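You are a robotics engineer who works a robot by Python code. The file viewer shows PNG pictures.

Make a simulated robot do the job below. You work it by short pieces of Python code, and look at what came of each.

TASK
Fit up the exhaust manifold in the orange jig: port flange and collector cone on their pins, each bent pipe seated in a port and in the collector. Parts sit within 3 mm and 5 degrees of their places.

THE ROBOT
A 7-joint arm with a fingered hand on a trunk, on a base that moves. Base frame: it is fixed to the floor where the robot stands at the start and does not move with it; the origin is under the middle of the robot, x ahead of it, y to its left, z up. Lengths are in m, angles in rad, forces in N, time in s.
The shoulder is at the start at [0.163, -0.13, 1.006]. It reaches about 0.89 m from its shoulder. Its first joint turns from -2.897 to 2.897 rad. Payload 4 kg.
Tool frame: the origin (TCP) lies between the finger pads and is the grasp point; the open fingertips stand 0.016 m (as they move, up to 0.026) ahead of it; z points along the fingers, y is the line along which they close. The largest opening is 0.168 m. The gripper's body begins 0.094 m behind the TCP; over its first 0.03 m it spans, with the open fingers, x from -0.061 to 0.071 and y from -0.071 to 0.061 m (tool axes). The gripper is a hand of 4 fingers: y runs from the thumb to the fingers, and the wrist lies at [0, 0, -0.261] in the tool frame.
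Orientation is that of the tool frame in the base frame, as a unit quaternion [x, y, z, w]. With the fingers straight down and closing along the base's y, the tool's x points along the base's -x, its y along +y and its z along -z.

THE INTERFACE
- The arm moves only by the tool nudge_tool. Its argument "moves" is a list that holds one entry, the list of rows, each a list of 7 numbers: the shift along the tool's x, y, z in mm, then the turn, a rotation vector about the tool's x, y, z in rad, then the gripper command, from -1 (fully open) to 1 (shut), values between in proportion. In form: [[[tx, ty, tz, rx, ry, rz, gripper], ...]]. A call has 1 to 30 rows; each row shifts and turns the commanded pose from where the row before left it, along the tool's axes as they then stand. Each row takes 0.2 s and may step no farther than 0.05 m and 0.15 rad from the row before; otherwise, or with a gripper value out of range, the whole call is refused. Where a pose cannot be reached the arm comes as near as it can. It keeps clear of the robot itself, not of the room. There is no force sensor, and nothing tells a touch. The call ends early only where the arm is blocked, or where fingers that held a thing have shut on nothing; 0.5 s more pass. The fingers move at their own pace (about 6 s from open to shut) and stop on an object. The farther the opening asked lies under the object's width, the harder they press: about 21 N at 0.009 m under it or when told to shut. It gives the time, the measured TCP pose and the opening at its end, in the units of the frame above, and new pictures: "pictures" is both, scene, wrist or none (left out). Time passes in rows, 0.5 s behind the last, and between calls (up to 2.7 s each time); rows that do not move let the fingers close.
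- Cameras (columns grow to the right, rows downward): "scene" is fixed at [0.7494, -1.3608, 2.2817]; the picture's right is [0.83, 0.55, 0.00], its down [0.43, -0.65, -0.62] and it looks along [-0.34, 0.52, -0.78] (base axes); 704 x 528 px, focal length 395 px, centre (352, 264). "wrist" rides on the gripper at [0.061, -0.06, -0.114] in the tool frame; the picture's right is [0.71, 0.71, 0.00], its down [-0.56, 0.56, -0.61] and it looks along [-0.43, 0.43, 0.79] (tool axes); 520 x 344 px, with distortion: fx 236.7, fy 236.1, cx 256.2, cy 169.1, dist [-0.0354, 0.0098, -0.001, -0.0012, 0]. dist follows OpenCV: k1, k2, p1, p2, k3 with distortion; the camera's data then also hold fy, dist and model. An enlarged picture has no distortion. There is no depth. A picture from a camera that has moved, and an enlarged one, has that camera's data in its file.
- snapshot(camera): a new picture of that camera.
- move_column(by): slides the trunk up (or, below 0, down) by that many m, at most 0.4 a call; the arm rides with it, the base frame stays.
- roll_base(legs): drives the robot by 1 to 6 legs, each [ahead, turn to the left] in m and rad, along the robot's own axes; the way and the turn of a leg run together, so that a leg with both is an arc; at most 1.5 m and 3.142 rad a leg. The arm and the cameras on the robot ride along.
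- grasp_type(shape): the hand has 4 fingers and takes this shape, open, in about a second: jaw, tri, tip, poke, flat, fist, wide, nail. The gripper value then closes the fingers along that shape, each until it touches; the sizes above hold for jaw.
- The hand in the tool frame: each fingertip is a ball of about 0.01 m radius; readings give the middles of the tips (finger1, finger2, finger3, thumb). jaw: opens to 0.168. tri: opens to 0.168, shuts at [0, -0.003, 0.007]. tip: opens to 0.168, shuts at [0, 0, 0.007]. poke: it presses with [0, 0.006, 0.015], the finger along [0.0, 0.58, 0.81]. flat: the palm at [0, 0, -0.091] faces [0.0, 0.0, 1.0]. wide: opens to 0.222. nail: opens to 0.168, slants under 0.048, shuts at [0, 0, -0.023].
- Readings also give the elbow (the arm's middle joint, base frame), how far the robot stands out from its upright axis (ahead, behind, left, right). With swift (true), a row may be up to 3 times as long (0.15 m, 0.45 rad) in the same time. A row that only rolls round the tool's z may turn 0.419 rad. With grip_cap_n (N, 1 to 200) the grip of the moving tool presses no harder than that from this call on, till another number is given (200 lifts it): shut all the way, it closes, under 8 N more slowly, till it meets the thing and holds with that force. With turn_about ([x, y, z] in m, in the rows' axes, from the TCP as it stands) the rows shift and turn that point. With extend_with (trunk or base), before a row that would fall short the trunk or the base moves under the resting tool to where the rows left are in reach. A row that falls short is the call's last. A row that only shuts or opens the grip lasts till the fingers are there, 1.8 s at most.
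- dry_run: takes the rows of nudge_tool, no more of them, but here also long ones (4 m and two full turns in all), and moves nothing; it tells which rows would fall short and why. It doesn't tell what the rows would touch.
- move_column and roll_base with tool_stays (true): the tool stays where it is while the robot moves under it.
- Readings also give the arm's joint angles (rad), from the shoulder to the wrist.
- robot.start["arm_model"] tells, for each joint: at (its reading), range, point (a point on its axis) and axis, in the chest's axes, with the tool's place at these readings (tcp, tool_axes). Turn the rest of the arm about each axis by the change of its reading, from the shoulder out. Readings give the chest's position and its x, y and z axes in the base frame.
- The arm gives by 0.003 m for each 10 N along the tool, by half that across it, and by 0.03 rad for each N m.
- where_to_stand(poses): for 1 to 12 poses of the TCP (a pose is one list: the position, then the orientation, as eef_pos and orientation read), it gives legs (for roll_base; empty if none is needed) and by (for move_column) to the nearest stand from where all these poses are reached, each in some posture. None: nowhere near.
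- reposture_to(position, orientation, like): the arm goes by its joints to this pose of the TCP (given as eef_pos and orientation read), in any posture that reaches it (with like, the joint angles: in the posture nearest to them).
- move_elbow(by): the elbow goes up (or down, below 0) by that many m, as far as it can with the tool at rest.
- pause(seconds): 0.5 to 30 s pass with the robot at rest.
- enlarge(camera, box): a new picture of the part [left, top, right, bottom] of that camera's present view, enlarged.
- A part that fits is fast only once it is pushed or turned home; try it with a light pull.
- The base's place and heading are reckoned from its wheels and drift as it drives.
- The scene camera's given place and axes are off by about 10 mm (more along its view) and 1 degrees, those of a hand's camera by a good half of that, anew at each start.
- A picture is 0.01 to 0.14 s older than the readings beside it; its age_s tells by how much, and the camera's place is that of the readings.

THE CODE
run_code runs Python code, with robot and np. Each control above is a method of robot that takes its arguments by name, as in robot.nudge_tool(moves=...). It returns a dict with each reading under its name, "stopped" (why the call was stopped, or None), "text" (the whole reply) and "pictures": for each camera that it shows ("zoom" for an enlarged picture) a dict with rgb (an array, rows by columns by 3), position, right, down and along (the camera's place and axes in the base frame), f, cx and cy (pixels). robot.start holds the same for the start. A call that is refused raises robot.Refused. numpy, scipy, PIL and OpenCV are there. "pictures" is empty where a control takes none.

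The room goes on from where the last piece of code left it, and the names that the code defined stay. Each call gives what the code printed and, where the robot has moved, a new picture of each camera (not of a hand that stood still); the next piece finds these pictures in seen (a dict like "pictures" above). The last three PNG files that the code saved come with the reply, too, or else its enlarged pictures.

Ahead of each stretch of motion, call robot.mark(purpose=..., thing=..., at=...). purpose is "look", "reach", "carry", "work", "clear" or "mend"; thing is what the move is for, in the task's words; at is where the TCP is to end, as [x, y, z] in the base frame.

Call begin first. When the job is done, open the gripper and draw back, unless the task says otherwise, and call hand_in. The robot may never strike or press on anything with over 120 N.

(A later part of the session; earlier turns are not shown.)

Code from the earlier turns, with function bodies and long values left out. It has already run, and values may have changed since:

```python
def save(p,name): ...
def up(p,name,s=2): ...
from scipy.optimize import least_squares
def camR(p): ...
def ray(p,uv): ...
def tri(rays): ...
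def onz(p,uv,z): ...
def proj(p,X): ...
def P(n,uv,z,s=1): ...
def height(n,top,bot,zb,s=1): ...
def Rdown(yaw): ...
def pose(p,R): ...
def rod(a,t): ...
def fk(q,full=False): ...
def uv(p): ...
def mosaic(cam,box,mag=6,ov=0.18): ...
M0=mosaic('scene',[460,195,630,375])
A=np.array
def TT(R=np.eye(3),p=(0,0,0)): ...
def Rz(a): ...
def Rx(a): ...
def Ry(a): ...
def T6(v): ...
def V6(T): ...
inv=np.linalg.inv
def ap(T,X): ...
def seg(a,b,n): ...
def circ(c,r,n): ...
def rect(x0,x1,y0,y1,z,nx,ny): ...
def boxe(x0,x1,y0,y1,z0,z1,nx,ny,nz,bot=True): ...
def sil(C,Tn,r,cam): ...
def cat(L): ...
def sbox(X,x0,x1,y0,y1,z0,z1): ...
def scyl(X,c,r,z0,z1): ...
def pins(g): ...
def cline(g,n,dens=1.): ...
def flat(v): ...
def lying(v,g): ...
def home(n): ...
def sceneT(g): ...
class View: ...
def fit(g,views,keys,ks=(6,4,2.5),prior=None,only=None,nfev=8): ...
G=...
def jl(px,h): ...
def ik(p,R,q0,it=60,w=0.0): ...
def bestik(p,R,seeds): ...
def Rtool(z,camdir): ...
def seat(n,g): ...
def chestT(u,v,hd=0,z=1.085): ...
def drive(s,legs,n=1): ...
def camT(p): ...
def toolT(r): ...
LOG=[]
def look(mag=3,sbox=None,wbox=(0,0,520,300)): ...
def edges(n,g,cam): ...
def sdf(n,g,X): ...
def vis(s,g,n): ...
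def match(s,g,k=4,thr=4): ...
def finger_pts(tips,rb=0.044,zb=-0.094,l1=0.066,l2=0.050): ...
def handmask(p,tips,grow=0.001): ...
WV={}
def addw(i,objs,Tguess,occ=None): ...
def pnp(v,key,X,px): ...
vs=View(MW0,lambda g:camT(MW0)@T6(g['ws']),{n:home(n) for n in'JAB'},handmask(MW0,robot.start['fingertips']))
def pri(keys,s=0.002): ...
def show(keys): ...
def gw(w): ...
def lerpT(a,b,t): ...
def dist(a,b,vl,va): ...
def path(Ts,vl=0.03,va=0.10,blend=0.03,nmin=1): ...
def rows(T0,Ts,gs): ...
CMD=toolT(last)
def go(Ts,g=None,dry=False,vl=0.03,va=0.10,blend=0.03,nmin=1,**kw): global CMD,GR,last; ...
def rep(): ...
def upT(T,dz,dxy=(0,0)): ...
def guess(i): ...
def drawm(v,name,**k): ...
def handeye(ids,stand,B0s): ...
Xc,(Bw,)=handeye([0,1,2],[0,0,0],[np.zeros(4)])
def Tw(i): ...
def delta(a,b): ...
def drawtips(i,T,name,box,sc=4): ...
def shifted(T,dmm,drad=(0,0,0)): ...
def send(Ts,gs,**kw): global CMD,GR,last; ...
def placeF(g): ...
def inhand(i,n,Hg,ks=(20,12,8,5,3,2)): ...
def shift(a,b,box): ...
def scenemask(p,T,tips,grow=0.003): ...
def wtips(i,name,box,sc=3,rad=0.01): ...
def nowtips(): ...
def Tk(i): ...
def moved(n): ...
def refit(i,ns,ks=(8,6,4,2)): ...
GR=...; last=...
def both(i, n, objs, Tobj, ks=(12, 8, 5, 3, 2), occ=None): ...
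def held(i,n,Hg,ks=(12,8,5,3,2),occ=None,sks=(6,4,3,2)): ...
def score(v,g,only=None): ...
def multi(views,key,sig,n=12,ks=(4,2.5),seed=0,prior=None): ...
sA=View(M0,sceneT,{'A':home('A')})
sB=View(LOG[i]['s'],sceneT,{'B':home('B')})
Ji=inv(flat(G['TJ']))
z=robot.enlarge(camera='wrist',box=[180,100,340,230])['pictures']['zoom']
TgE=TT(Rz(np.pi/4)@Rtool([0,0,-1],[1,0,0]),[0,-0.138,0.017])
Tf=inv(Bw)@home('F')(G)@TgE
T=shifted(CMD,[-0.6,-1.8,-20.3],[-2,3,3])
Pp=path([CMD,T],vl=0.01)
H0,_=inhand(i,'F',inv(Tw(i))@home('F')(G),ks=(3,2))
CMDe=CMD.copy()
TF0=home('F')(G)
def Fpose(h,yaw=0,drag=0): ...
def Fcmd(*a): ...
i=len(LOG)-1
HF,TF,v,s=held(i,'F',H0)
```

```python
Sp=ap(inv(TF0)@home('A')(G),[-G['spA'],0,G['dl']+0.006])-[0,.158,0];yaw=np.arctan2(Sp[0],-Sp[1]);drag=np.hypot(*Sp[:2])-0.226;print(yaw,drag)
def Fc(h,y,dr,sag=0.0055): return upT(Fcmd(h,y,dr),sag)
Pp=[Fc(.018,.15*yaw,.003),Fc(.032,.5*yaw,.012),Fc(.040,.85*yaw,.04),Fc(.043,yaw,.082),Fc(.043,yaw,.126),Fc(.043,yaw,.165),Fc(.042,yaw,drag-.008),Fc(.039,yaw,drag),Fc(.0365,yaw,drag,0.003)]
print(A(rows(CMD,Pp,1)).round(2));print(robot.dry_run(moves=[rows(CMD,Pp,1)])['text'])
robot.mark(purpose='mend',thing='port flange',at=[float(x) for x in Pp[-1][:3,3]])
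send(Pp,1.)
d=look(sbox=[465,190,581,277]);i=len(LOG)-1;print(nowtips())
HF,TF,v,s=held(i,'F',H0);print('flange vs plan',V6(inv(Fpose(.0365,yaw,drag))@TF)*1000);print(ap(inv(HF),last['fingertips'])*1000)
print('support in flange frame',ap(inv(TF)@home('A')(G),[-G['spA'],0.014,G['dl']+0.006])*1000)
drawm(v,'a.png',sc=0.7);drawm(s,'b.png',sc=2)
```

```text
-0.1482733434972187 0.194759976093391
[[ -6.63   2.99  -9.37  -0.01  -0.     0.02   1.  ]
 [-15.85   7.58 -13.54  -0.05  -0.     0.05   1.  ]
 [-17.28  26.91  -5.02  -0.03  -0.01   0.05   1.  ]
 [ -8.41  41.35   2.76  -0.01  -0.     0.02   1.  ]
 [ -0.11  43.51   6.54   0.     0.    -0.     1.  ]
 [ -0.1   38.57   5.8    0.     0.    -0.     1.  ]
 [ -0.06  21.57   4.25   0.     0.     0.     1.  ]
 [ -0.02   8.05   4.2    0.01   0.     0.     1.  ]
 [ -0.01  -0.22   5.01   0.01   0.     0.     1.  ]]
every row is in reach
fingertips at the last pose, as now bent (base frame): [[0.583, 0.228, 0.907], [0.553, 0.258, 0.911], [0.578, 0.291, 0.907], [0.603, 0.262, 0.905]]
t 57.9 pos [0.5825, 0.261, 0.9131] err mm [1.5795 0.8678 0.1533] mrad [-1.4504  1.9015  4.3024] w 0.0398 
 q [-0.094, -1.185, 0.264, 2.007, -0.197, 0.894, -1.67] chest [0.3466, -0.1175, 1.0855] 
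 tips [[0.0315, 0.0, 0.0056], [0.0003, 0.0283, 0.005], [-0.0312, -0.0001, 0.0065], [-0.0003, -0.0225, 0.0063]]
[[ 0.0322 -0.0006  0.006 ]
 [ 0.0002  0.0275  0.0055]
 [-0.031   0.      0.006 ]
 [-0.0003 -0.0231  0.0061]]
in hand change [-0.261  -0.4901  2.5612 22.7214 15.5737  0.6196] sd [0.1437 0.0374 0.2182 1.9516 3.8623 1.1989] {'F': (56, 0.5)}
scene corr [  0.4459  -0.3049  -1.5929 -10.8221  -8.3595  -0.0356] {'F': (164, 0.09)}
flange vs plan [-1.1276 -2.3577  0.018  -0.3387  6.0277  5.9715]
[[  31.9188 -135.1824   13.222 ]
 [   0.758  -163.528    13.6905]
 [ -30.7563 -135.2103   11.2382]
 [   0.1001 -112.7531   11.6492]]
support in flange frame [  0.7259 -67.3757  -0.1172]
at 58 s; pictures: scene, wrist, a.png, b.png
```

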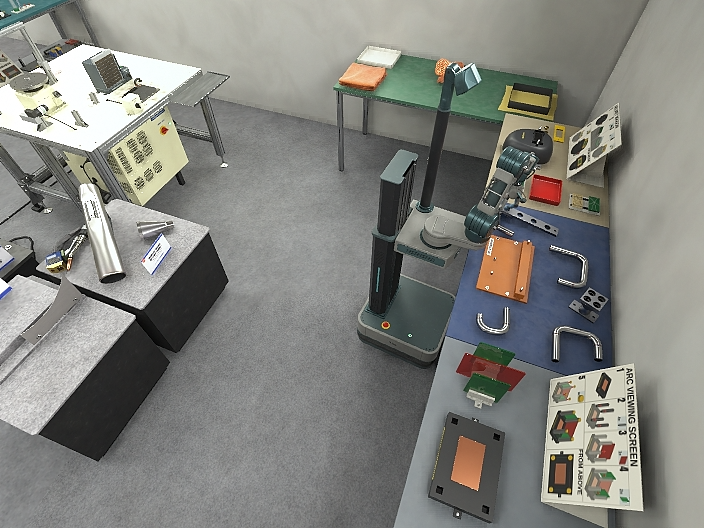

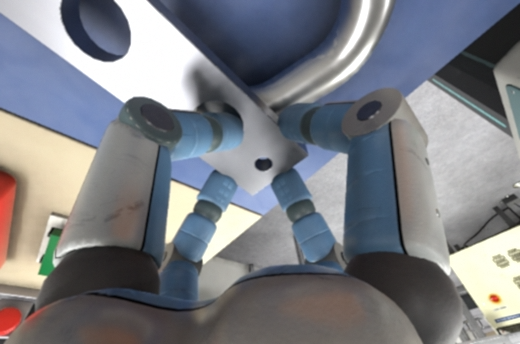

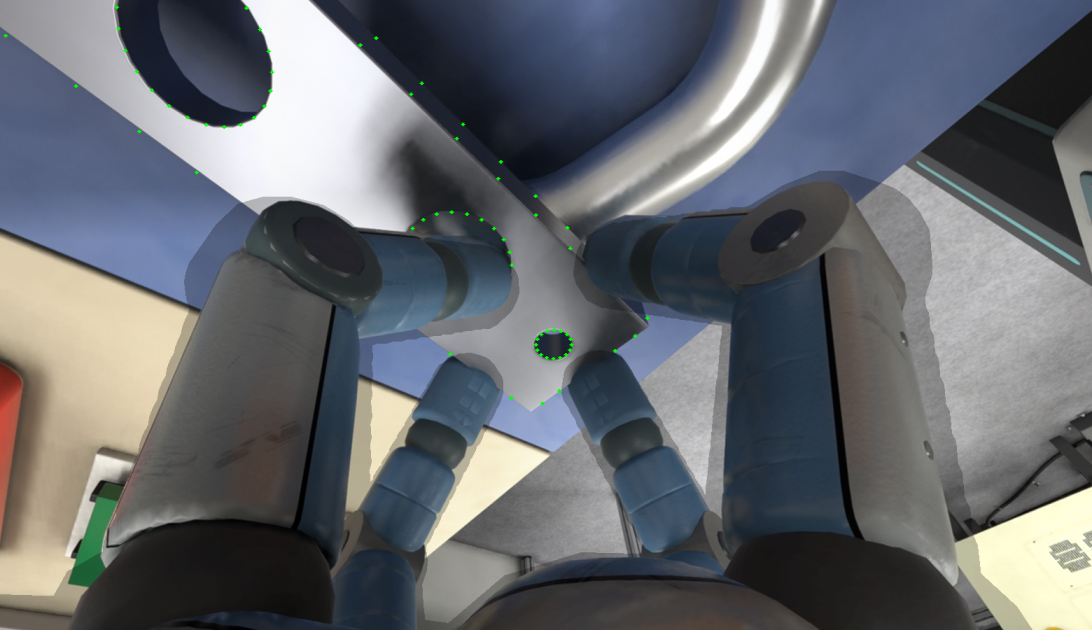

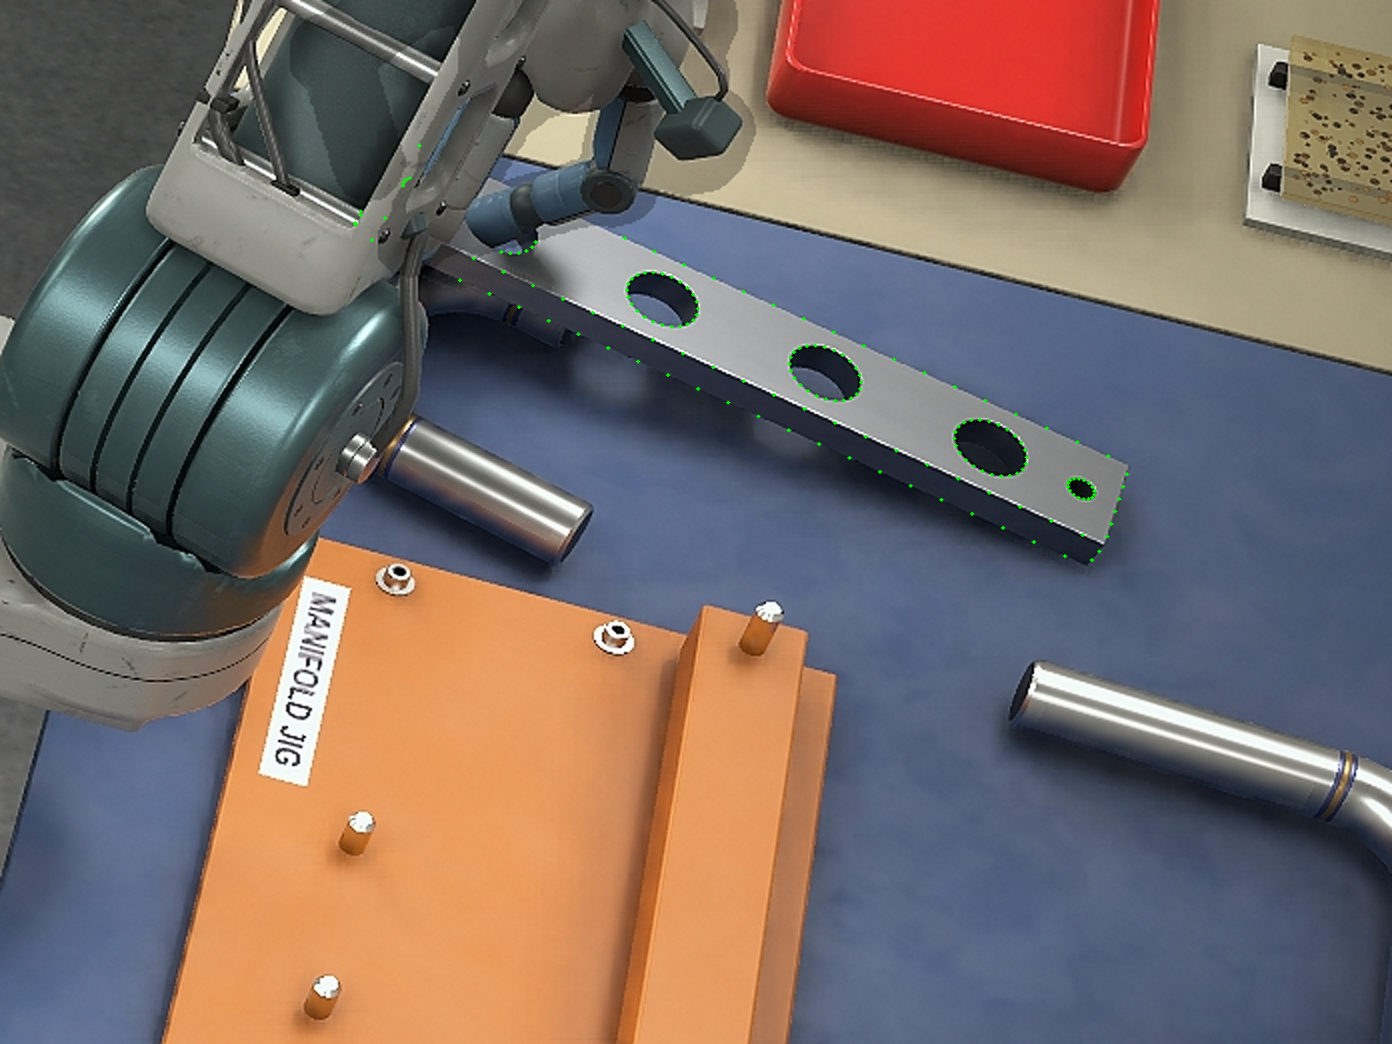

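```python
TFp=TF.copy()
TgF=TT(Rtool([0,0,-1],[1,0,0]),[0,0,0.0045])
Tf=inv(Bw)@TFp@TgF
def back(T,d): return T@TT(p=[0,0,-d])
robot.mark(purpose='mend',thing='port flange',at=[float(x) for x in Tf[:3,3]])
T=shifted(CMD,[0,0,-1])
if send([T,T],[1.,gw(.056)]):
    go([back(CMD,0.032),back(Tf,0.048),back(Tf,0.032)],g=lambda n:[gw(.056)]*3+[gw(.102)]*(n-3),vl=0.025,va=0.13,blend=0.015)
    d=look(sbox=[465,190,581,277]);i=len(LOG)-1
    HF,TF,v,s=held(i,'F',inv(Tk(i))@TFp);print('flange vs before',V6(inv(TFp)@TF)*1000)
    print('to grasp',*delta(TF@inv(HF),TF@TgF),*delta(Tk(i),TF@TgF))
    drawm(v,'a.png',sc=0.7);drawm(s,'b.png',sc=2)
```

```text
t 59.4 pos [0.5796, 0.2613, 0.9133] err mm [-1.3205  1.1678  1.3533] mrad [-1.173  -0.9125  7.132 ] w 0.0551 
 q [-0.096, -1.187, 0.267, 2.009, -0.195, 0.89, -1.669] chest [0.3457, -0.1198, 1.0851] 
 tips [[0.0385, -0.0001, 0.0068], [0.0006, 0.0366, 0.0062], [-0.0379, 0.0003, 0.0071], [-0.0002, -0.0357, 0.0061]]
t 61.9 pos [0.7208, 0.2723, 0.9136] err mm [ 2.2534  0.5123 -0.1643] mrad [ 2.9281 -0.5792 -0.8423] w 0.1018 
 q [-0.098, -0.838, 0.428, 1.765, -0.199, 1.004, -1.215] chest [0.3461, -0.1196, 1.0851] 
 tips [[0.0603, 0.0005, 0.007], [-0.0007, 0.0593, 0.0067], [-0.06, -0.0001, 0.0072], [-0.0003, -0.0603, 0.0074]]
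in hand change [ 0.5088  3.3316  0.7985 -4.5627 -0.8757  5.0057] sd [0.0905 0.0344 0.1142 3.0422 2.7723 2.086 ] {'F': (70, 0.31)}
scene corr [-0.0053 -1.041  -0.3295 -0.1909 -3.2598  1.398 ] {'F': (156, 0.11)}
flange vs before [ 0.509   2.2891  0.4737 -4.7461 -4.1328  6.4111]
to grasp [ -2.5483  -0.8267 -30.1797] [-1.6746  5.9821  2.9023] [ -3.6237  -0.795  -30.3754] [-4.7275  5.9123  4.7168]
at 62 s; pictures: scene, wrist, a.png, b.png
```

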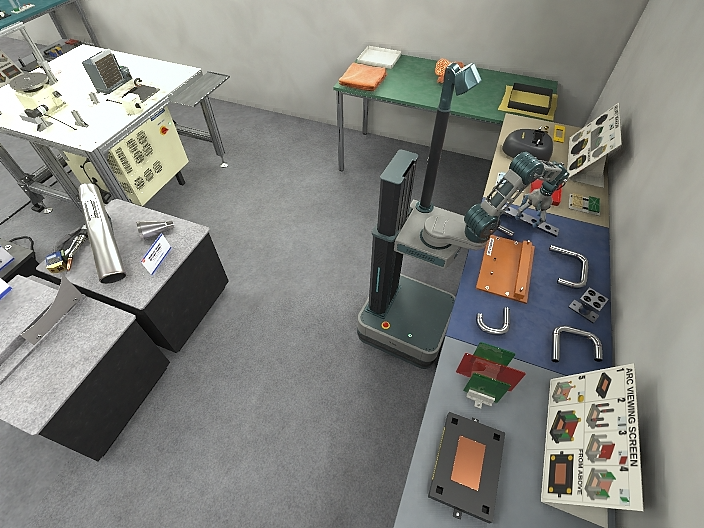

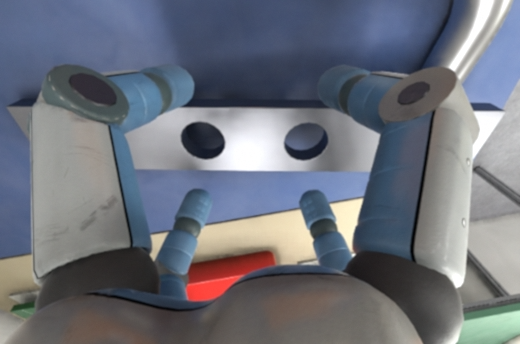

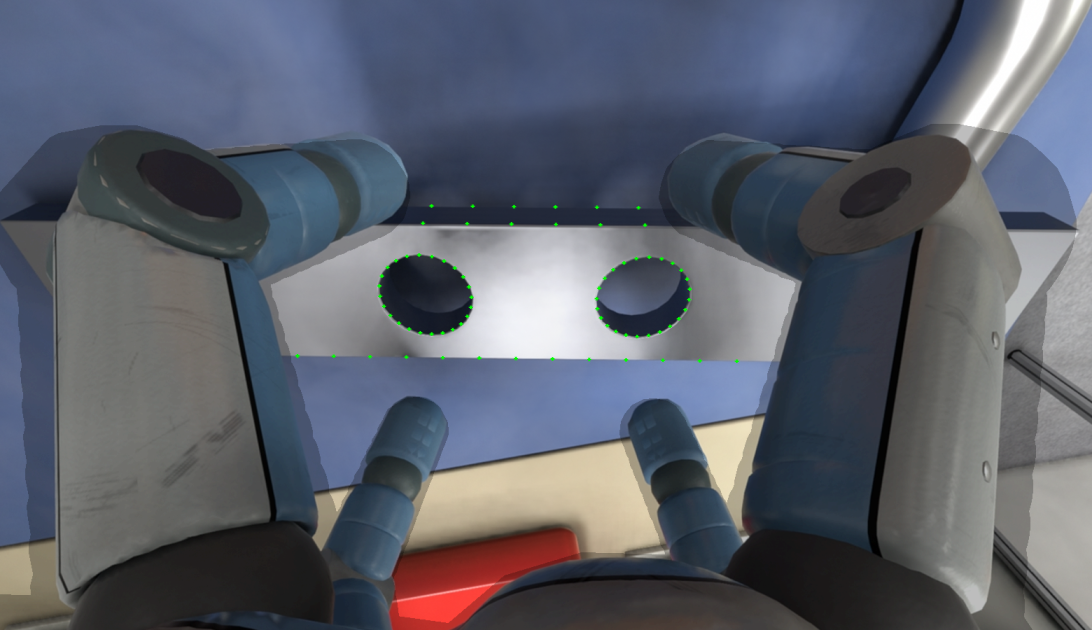

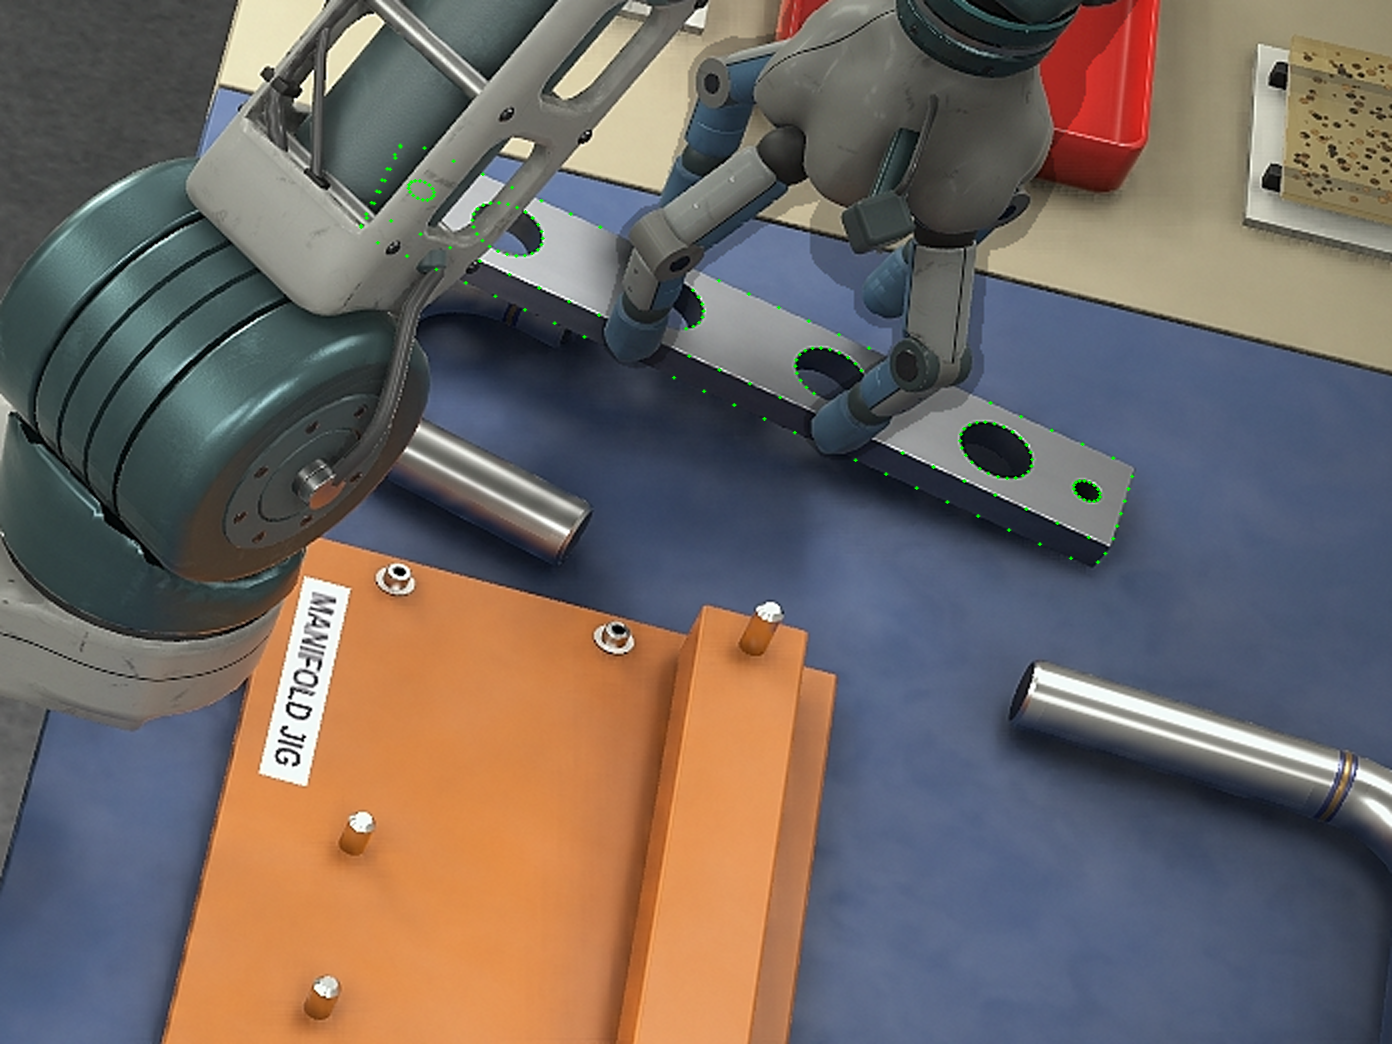

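```python
TFp=TF.copy()
T=shifted(CMD,[-2.9,-0.8,-32.3],[-2,5,3]);Pp=path([CMD,T],vl=0.012)
send(Pp+[T],[GR]*(len(Pp)-1)+[gw(.094)]+[1.])
d=look(sbox=[465,190,581,277]);i=len(LOG)-1
H0,TF,v,s=held(i,'F',inv(Tk(i))@TFp);print('flange vs before',V6(inv(TFp)@TF)*1000);print(ap(inv(H0),last['fingertips'])*1000)
Tp=inv(Bw)@placeF(G)@TgF
robot.mark(purpose='carry',thing='port flange',at=[float(x) for x in Tp[:3,3]])
go([shifted(CMD,[0,0,18])],vl=0.008)
d=look(sbox=[465,190,581,277]);i=len(LOG)-1
HF,TF,v,s=held(i,'F',H0);print('flange vs before',V6(inv(TFp)@TF)*1000);print(ap(inv(HF),last['fingertips'])*1000)
drawm(v,'a.png',sc=0.7);drawm(s,'b.png',sc=2)
```

```text
t 65.2 pos [0.7159, 0.272, 0.8795] err mm [ 0.2534  1.0123 -1.9643] mrad [ 2.303  -8.9901 -1.015 ] w 0.0699 
 q [-0.091, -0.86, 0.48, 1.81, -0.171, 0.904, -1.234] chest [0.3462, -0.1177, 1.085] 
 tips [[0.0418, 0.0002, 0.0059], [-0.0003, 0.042, 0.0059], [-0.0417, -0.0003, 0.0055], [-0.0001, -0.0426, 0.005]]
in hand change [-1.9674  1.3254  0.2096  1.9158 -4.3861 -3.0067] sd [0.0421 0.0381 0.0297 0.3146 1.6838 0.3524] {'F': (82, 0.41)}
scene corr [ 0.6252 -0.5605 -0.8404 -0.146   0.9049  0.4061] {'F': (138, 0.12)}
flange vs before [-1.3402  0.7647 -0.6292  1.7703 -3.4814 -2.6   ]
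[[ 30.3253 -31.2319  -4.8271]
 [-28.9976 -31.0237  -4.1884]
 [-28.3574  28.1583  -3.4874]
 [ 30.9708  28.6545  -3.6224]]
t 67.3 pos [0.7163, 0.2725, 0.8998] err mm [0.6534 1.5123 0.3357] mrad [ 0.7846 -0.8992 -0.9354] w 0.0698 
 q [-0.098, -0.845, 0.449, 1.785, -0.19, 0.965, -1.22] chest [0.3463, -0.1175, 1.0851] 
 tips [[0.0418, 0.0002, 0.0059], [-0.0003, 0.042, 0.0059], [-0.0417, -0.0003, 0.0055], [-0.0001, -0.0426, 0.005]]
in hand change [-0.0155 -0.1411 -0.0478  2.1006 -2.1408 -1.3049] sd [0.0423 0.0406 0.0299 0.3239 1.589  0.3549] {'F': (84, 0.35)}
scene corr [-0.2593 -0.2779  0.2466 -0.6643  2.4727  1.6487] {'F': (129, 0.12)}
flange vs before [-1.0351 -0.9939 18.4616 -4.0801 -9.0033 -3.704 ]
[[ 30.3711 -31.0613  -4.7791]
 [-28.9504 -30.9289  -4.0137]
 [-28.3862  28.2552  -3.4383]
 [ 30.9409  28.8284  -3.7015]]
at 67 s; pictures: scene, wrist, a.png, b.png
```

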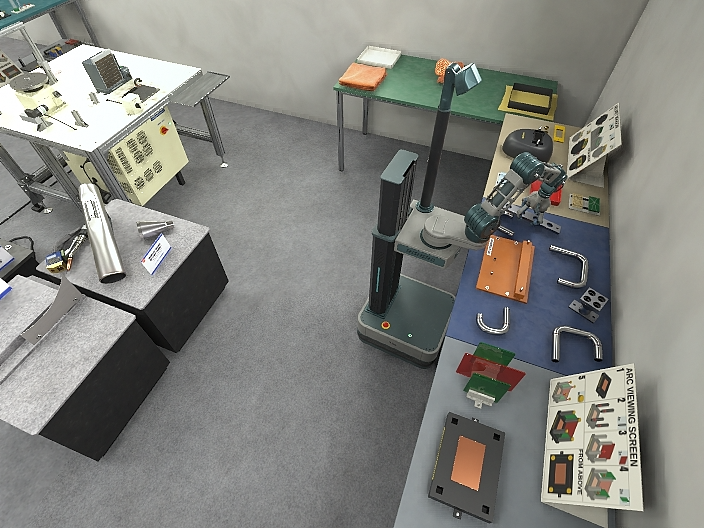

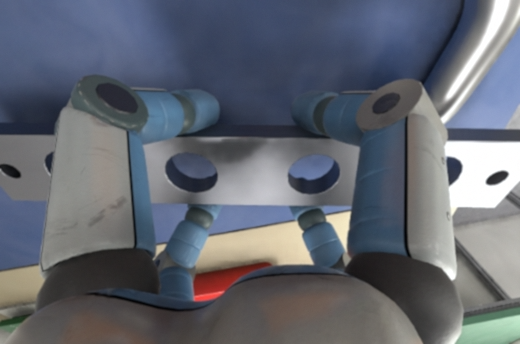

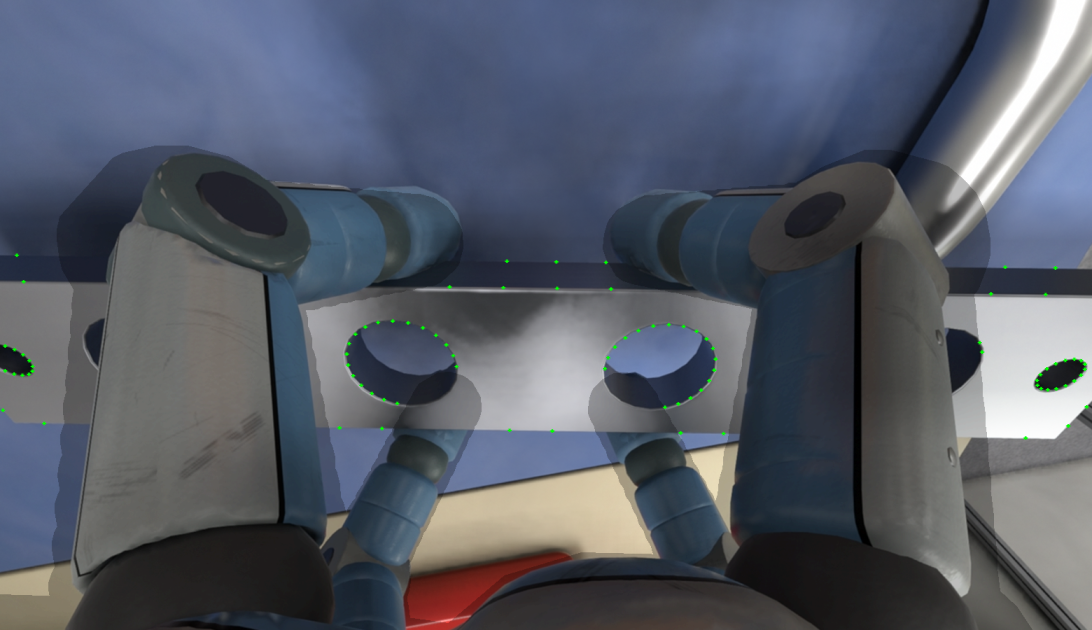

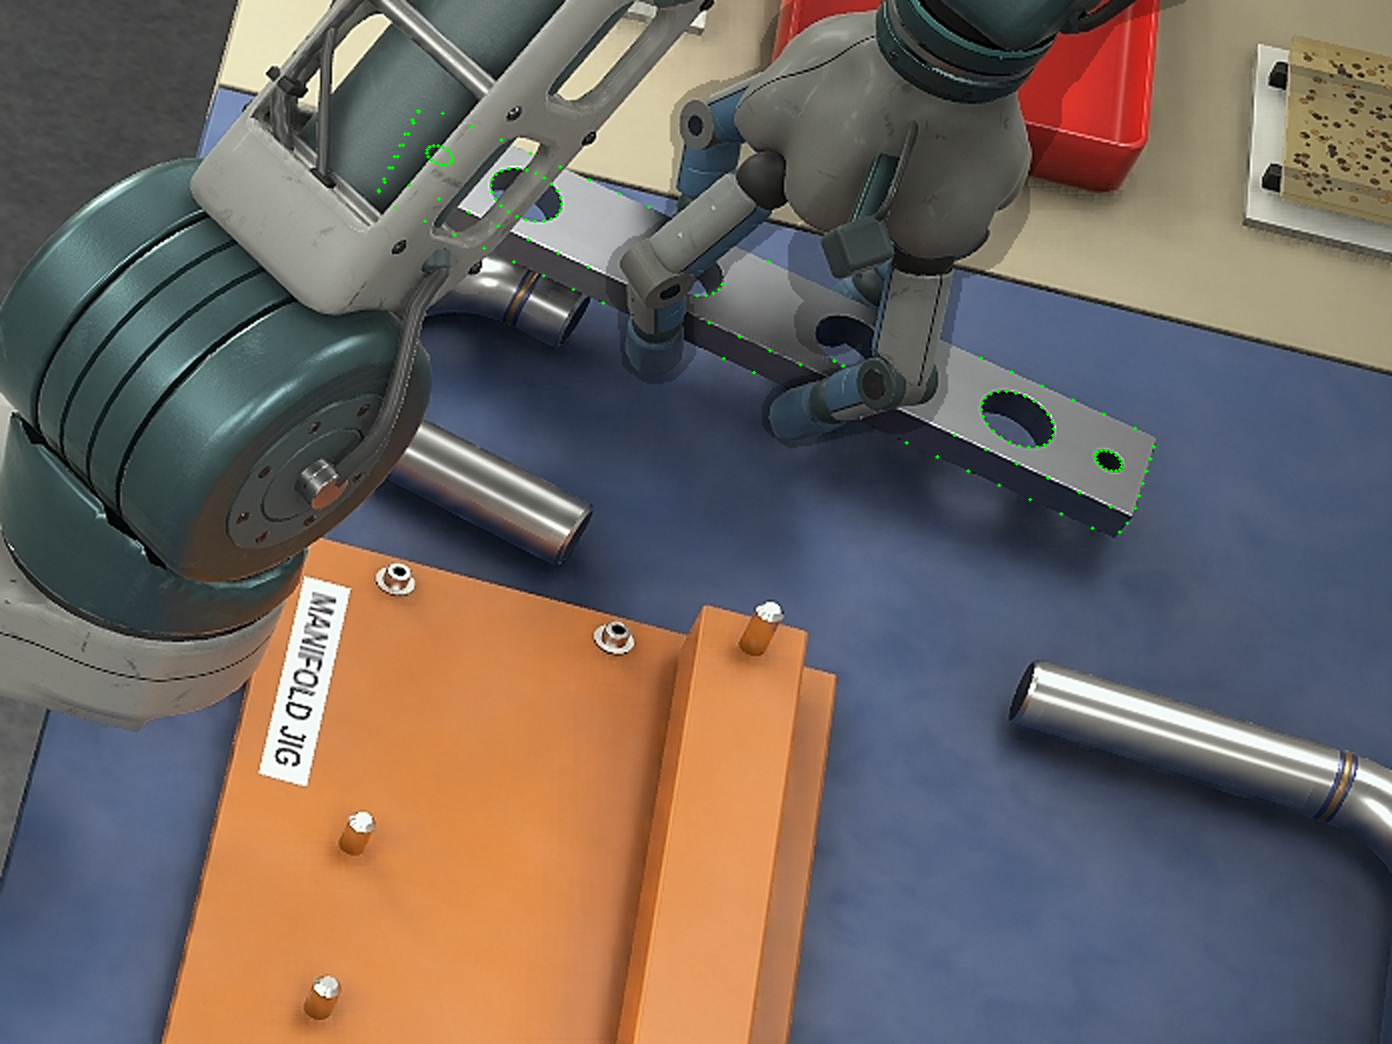

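```python
def pinh(v,px,k):
    x,y,z,h=pins(G)[k];so=least_squares(lambda t:v.pr(inv(v.camT(G))@flat(G['TJ']),A([[x,y,z+t[0]]]))[0]-px,[h]);return so.x*1000,so.fun
print(pinh(WV[1],(1045,536),0),pinh(WV[0],(904,457),1),pinh(WV[1],(1359,14),2),pinh(vs,(552,359),2),pinh(vs,(381,285),3),pinh(vs,(93,448),1))
def placeF(g,h=0): return flat(g['TJ'])@TT(Rz(np.pi),[0,0,g['rh']+h])
Th=inv(Bw)@placeF(G,0.031)@inv(HF)
T1=lerpT(CMD,Th,0.12);T1[2,3]=Th[2,3]+0.025
_=go([T1,upT(Th,0.025),Th],dry=True)
go([T1,upT(Th,0.025),Th],vl=0.025,va=0.10,blend=0.025)
d=look(sbox=[460,215,576,310]);i=len(LOG)-1
save(d['w'],'a.png');up(d['s'],'b.png')
```

```text
(array([22.2925]), array([-0.3586,  0.1661])) (array([21.7722]), array([-0.0059,  0.0015])) (array([15.878]), array([-0.0182,  0.2037])) (array([15.3849]), array([-0.0634, -0.0043])) (array([16.0217]), array([-0.1623, -0.0379])) (array([22.7517]), array([-0.1481, -0.0648]))
18 every row is in reach
fingertips at the last pose, as now bent (base frame): [[0.767, -0.017, 0.922], [0.824, -0.004, 0.923], [0.836, -0.062, 0.924], [0.778, -0.074, 0.924]]
t 71.4 pos [0.7998, -0.0392, 0.9276] err mm [-0.8738  0.0091 -0.3962] mrad [-6.1345 -1.5273  2.9232] w 0.0696 
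 q [0.394, -0.766, -0.061, 2.351, 0.017, 0.843, -0.527] chest [0.3463, -0.1184, 1.0856] 
 tips [[0.0418, 0.0002, 0.0059], [-0.0003, 0.042, 0.0059], [-0.0417, -0.0003, 0.0055], [-0.0001, -0.0426, 0.005]]
at 71 s; pictures: scene, wrist, a.png, b.png
```

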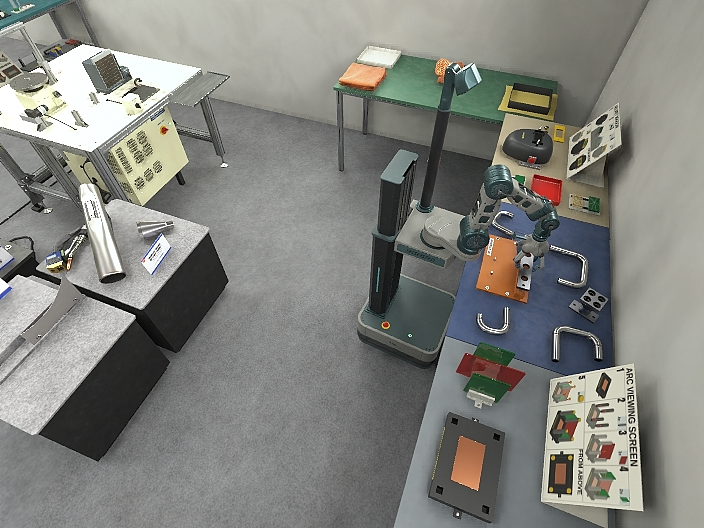

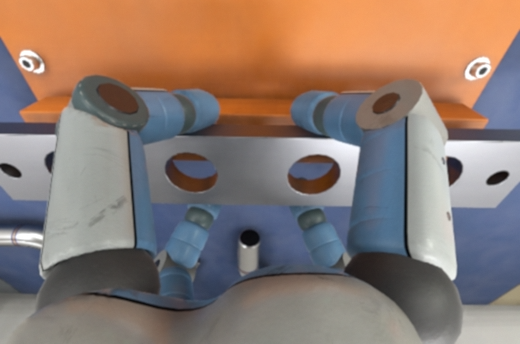

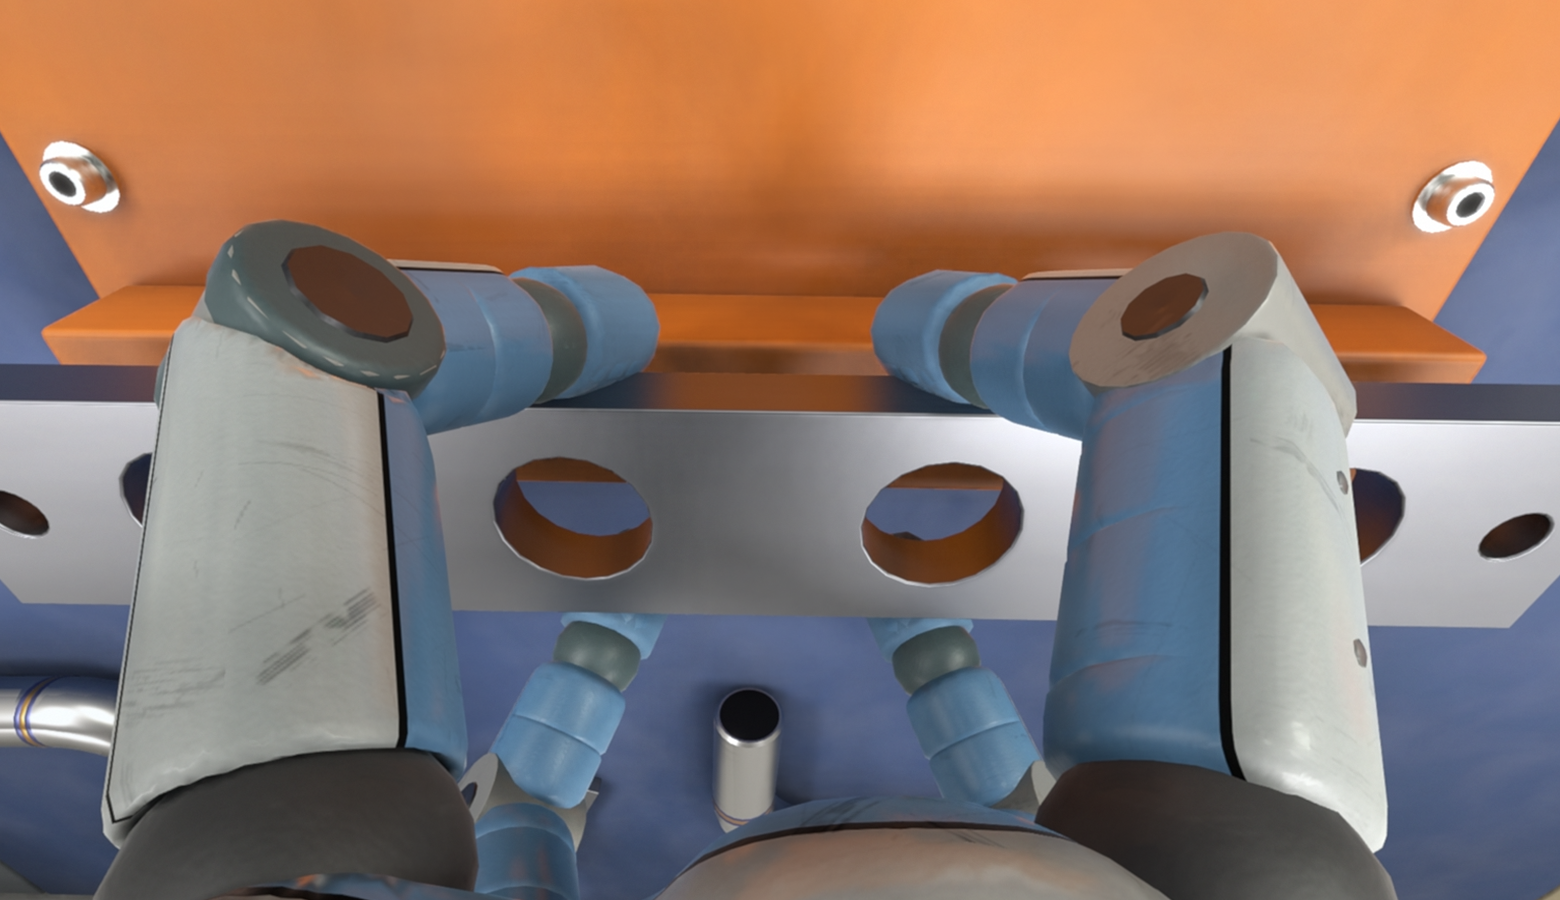

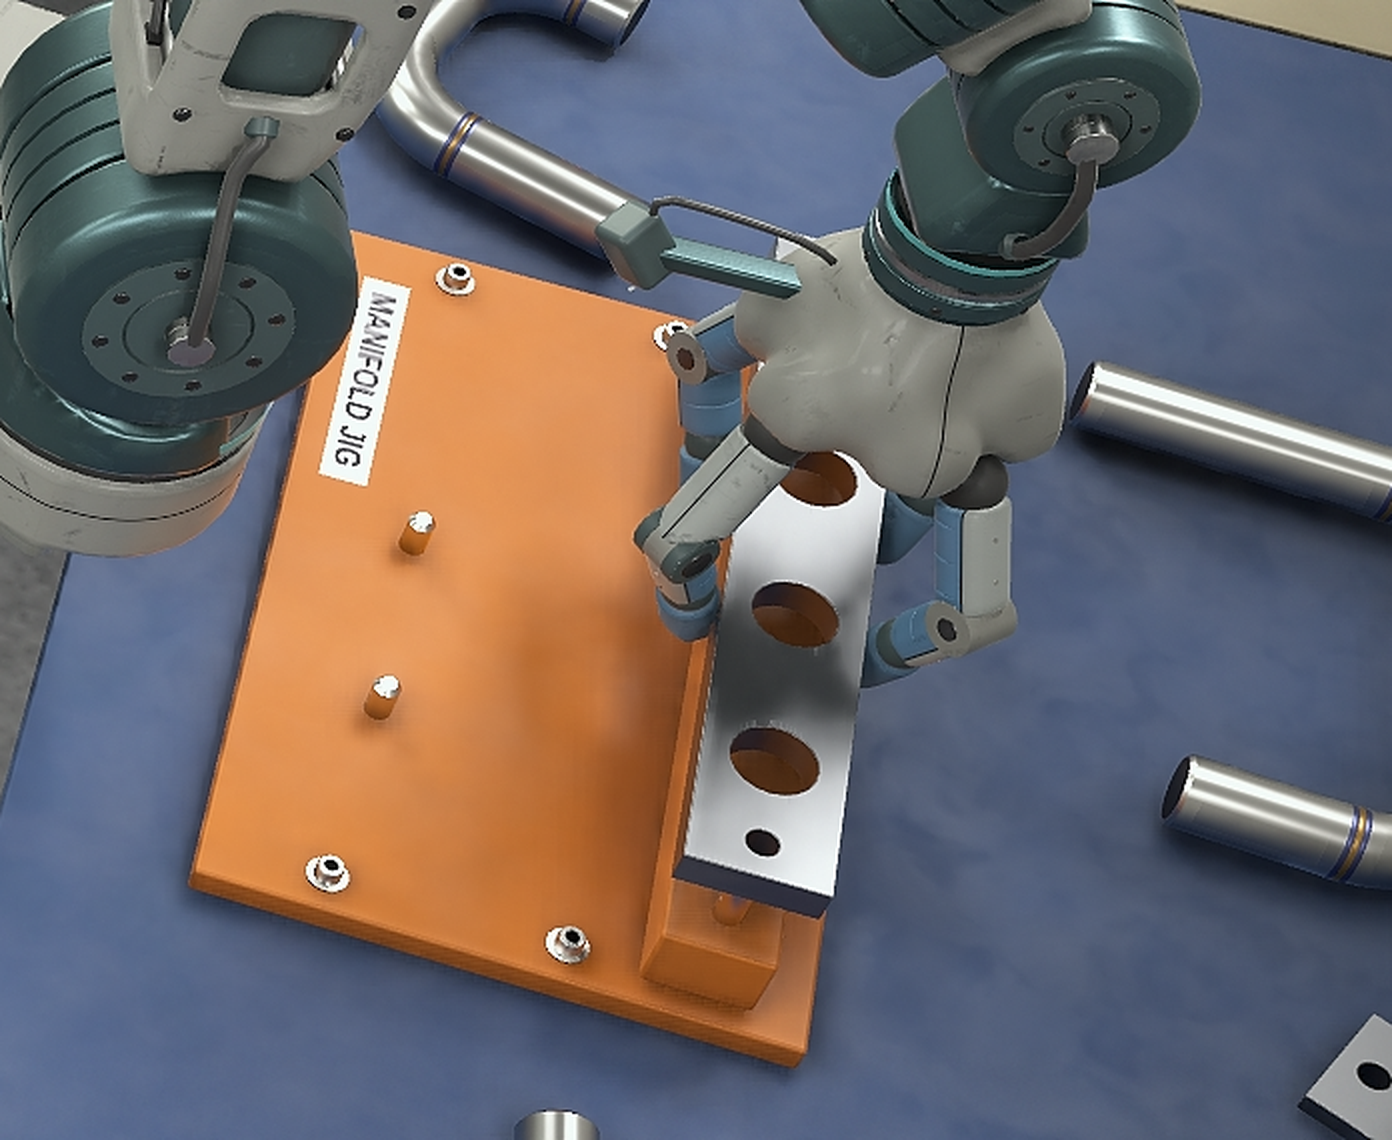

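```python
G.update(pin1=.022,pin2=.0158)
SV={}
def joint(i,n,Hg,stat,ks=(10,6,4,2.5),pre=True):
    d=LOG[i]
    if pre: Hg,_=inhand(i,n,Hg,ks)
    T0=Tk(i)@Hg;ko,kw=f'o{i}',f'w{i}';G[ko]=np.zeros(6);fo=lambda g:T0@T6(g[ko])
    v=addw(i,dict(stat),guess(i),occ={n:fo});pw=lambda h:(lambda e:np.r_[e[:3]/0.0015,e[3:]/0.004])(V6(Xc@T6(h[kw])@inv(Xc)))
    fit(G,[v],[kw],ks=ks,prior=pw);G[ko]=V6(inv(T0)@Tw(i)@Hg);v.objs[n]=fo;v.occ={}
    s=View(d['s'],sceneT,{n:fo},scenemask(d['s'],Tw(i),d['r']['fingertips']),occ=stat,sig=0.25);SV[i]=s
    sd=fit(G,[v,s],[kw,ko],ks=(4,3,2,2),prior=pw);print('joint',v.stat(G),s.stat(G),'sd',sd[ko],'\n hand vs kin',*delta(Tk(i),Tw(i)))
    return inv(Tw(i))@fo(G),fo(G),v,s
STAT={n:home(n) for n in'JKABCD'}
HF,TF,v,s=joint(i,'F',HF,STAT)
print('holes vs pins (jig frame)',ap(inv(flat(G['TJ']))@TF,[[0,-.143,0],[0,.143,0]])*1000-A([[0,143,G['rh']*1e3],[0,-143,G['rh']*1e3]]),*delta(TF,placeF(G)))
drawm(v,'a.png');drawm(s,'b.png',sc=2)
```

```text
in hand change [-0.0589  0.2927 -0.1324 -3.0883  6.2511  0.5869] sd [0.0504 0.0402 0.0316 0.3002 1.6744 0.3393] {'F': (85, 0.32)}
joint {'J': (22, 0.63), 'K': (3, 0.79), 'B': (59, 0.41), 'D': (15, 0.32), 'F': (81, 0.37)} {'F': (115, 0.19)} sd [0.0485 0.05   0.0595 0.2909 1.6101 0.3226] 
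 hand vs kin [-0.2308  2.3975 -0.2297] [-2.5656 -3.2435 -4.6957]
holes vs pins (jig frame) [[-1.4306  1.1578 27.4681]
 [-1.3606  1.161  28.8203]] [  1.6085  -0.8394 -28.1442] [ 2.4579 11.0301 -0.269 ]
at 71 s; pictures: a.png, b.png
```

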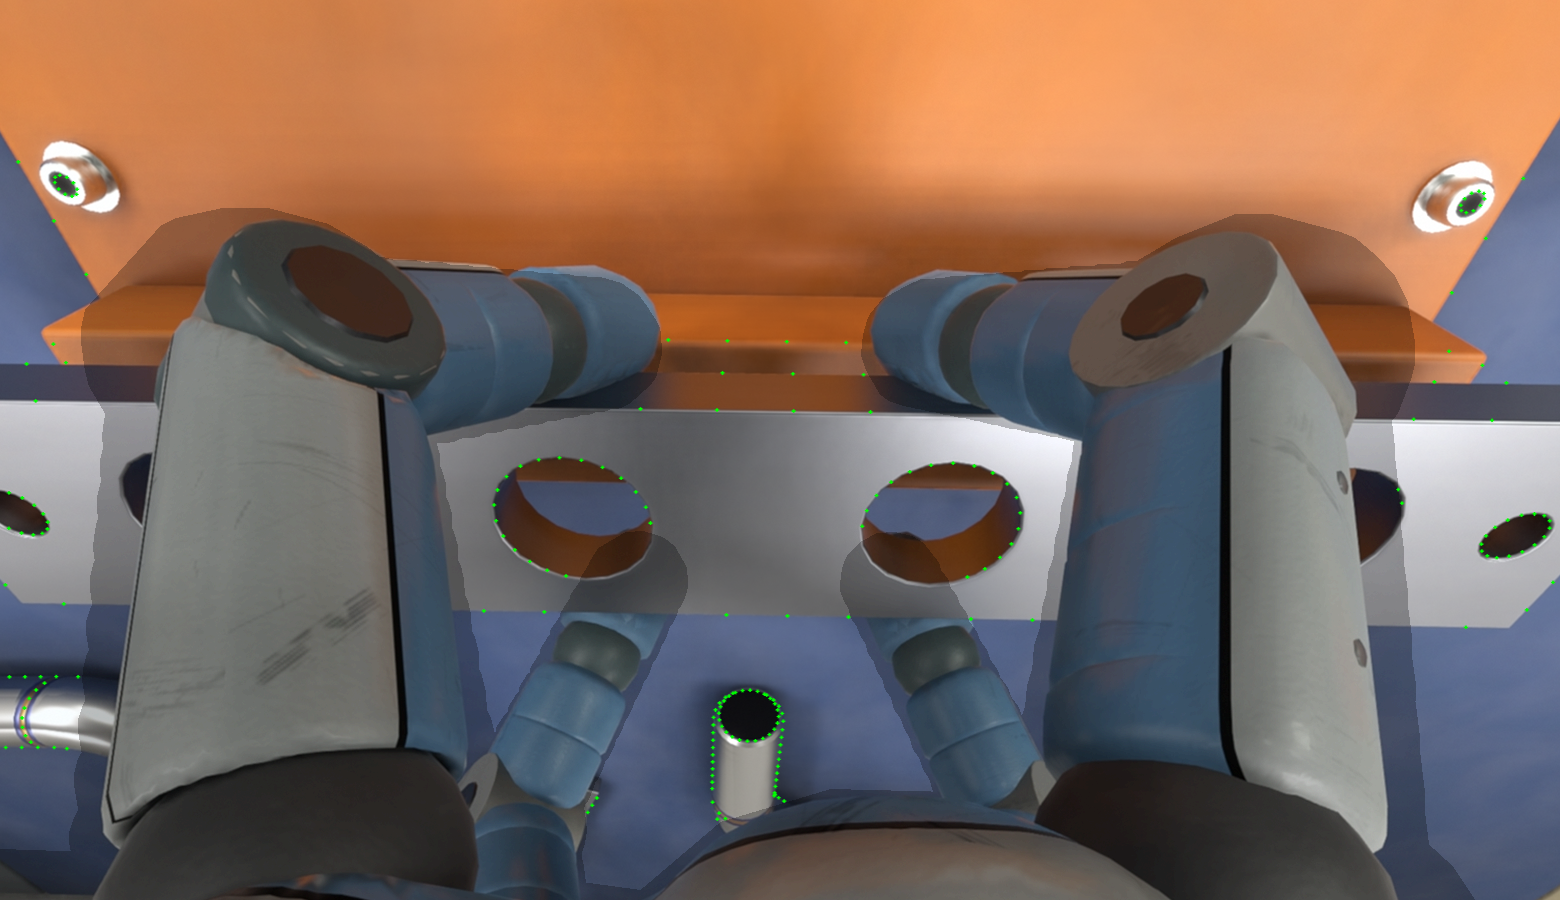

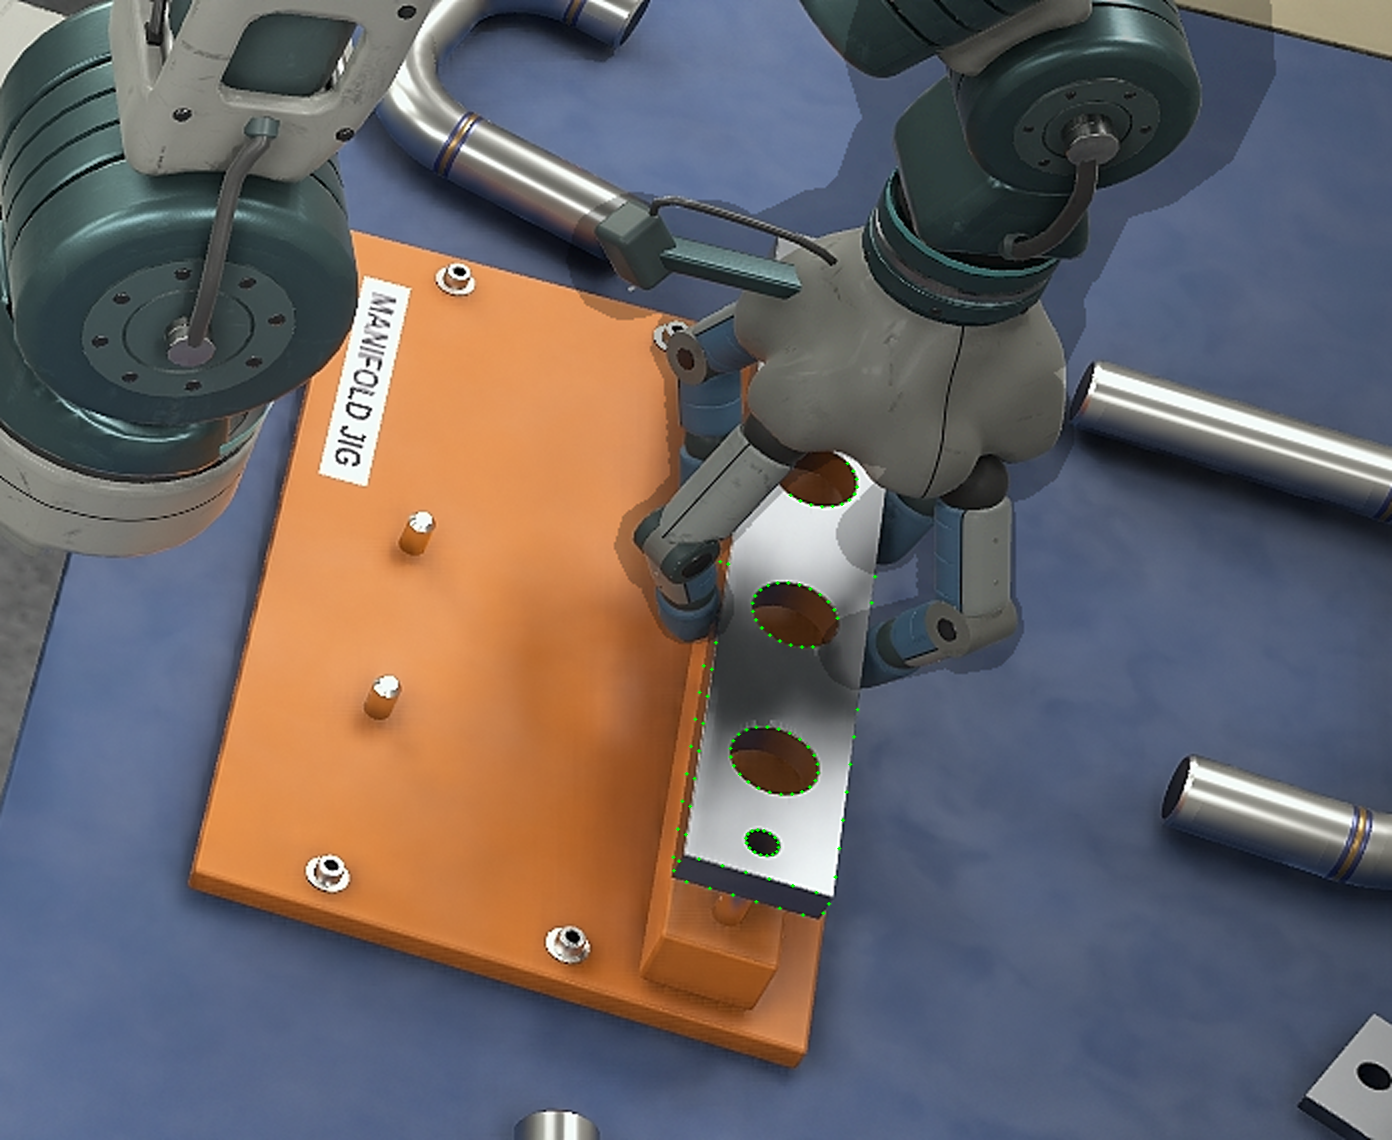

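```python
T1=shifted(CMD,[1.6,-0.85,-2],[2,7,0])
send([T1,upT(T1,-.003),upT(T1,-.006),upT(T1,-.009),upT(T1,-.012)],1.)
d=look(sbox=[470,223,586,310]);i=len(LOG)-1
HF,TF,v,s=joint(i,'F',HF,STAT)
def holesF(): print('holes vs pins (jig frame)',ap(inv(flat(G['TJ']))@TF,[[0,-.143,0],[0,.143,0]])*1000-A([[0,143,G['rh']*1e3],[0,-143,G['rh']*1e3]]),*delta(TF,placeF(G)))
holesF();drawm(v,'a.png',sc=.7);drawm(s,'b.png',sc=2)
```

```text
t 72.9 pos [0.8027, -0.0394, 0.9156] err mm [0.4262 0.6591 1.6038] mrad [-1.4506 -0.0717  2.9711] w 0.0694 
 q [0.4, -0.752, -0.017, 2.351, 0.003, 0.801, -0.536] chest [0.3459, -0.1186, 1.0856] 
 tips [[0.0418, 0.0002, 0.0059], [-0.0003, 0.042, 0.0059], [-0.0417, -0.0003, 0.0055], [-0.0001, -0.0426, 0.005]]
in hand change [ 0.4157  0.0242  0.4885  4.4767 -1.4205 -0.3392] sd [0.042  0.0356 0.028  0.3076 1.8145 0.3162] {'F': (84, 0.36)}
joint {'J': (18, 0.82), 'K': (4, 0.54), 'B': (52, 0.35), 'D': (9, 0.33), 'F': (81, 0.34)} {'F': (114, 0.18)} sd [0.0506 0.0464 0.062  0.3643 1.7401 0.3511] 
 hand vs kin [ 0.8887  2.5871 -0.2038] [-1.9018 -2.8555 -3.978 ]
holes vs pins (jig frame) [[ 0.9968 -0.6733 16.454 ]
 [ 0.5461 -0.6722 17.109 ]] [ -0.8959   0.4952 -16.7815] [1.4918 3.9614 1.5717]
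at 73 s; pictures: scene, wrist, a.png, b.png
```

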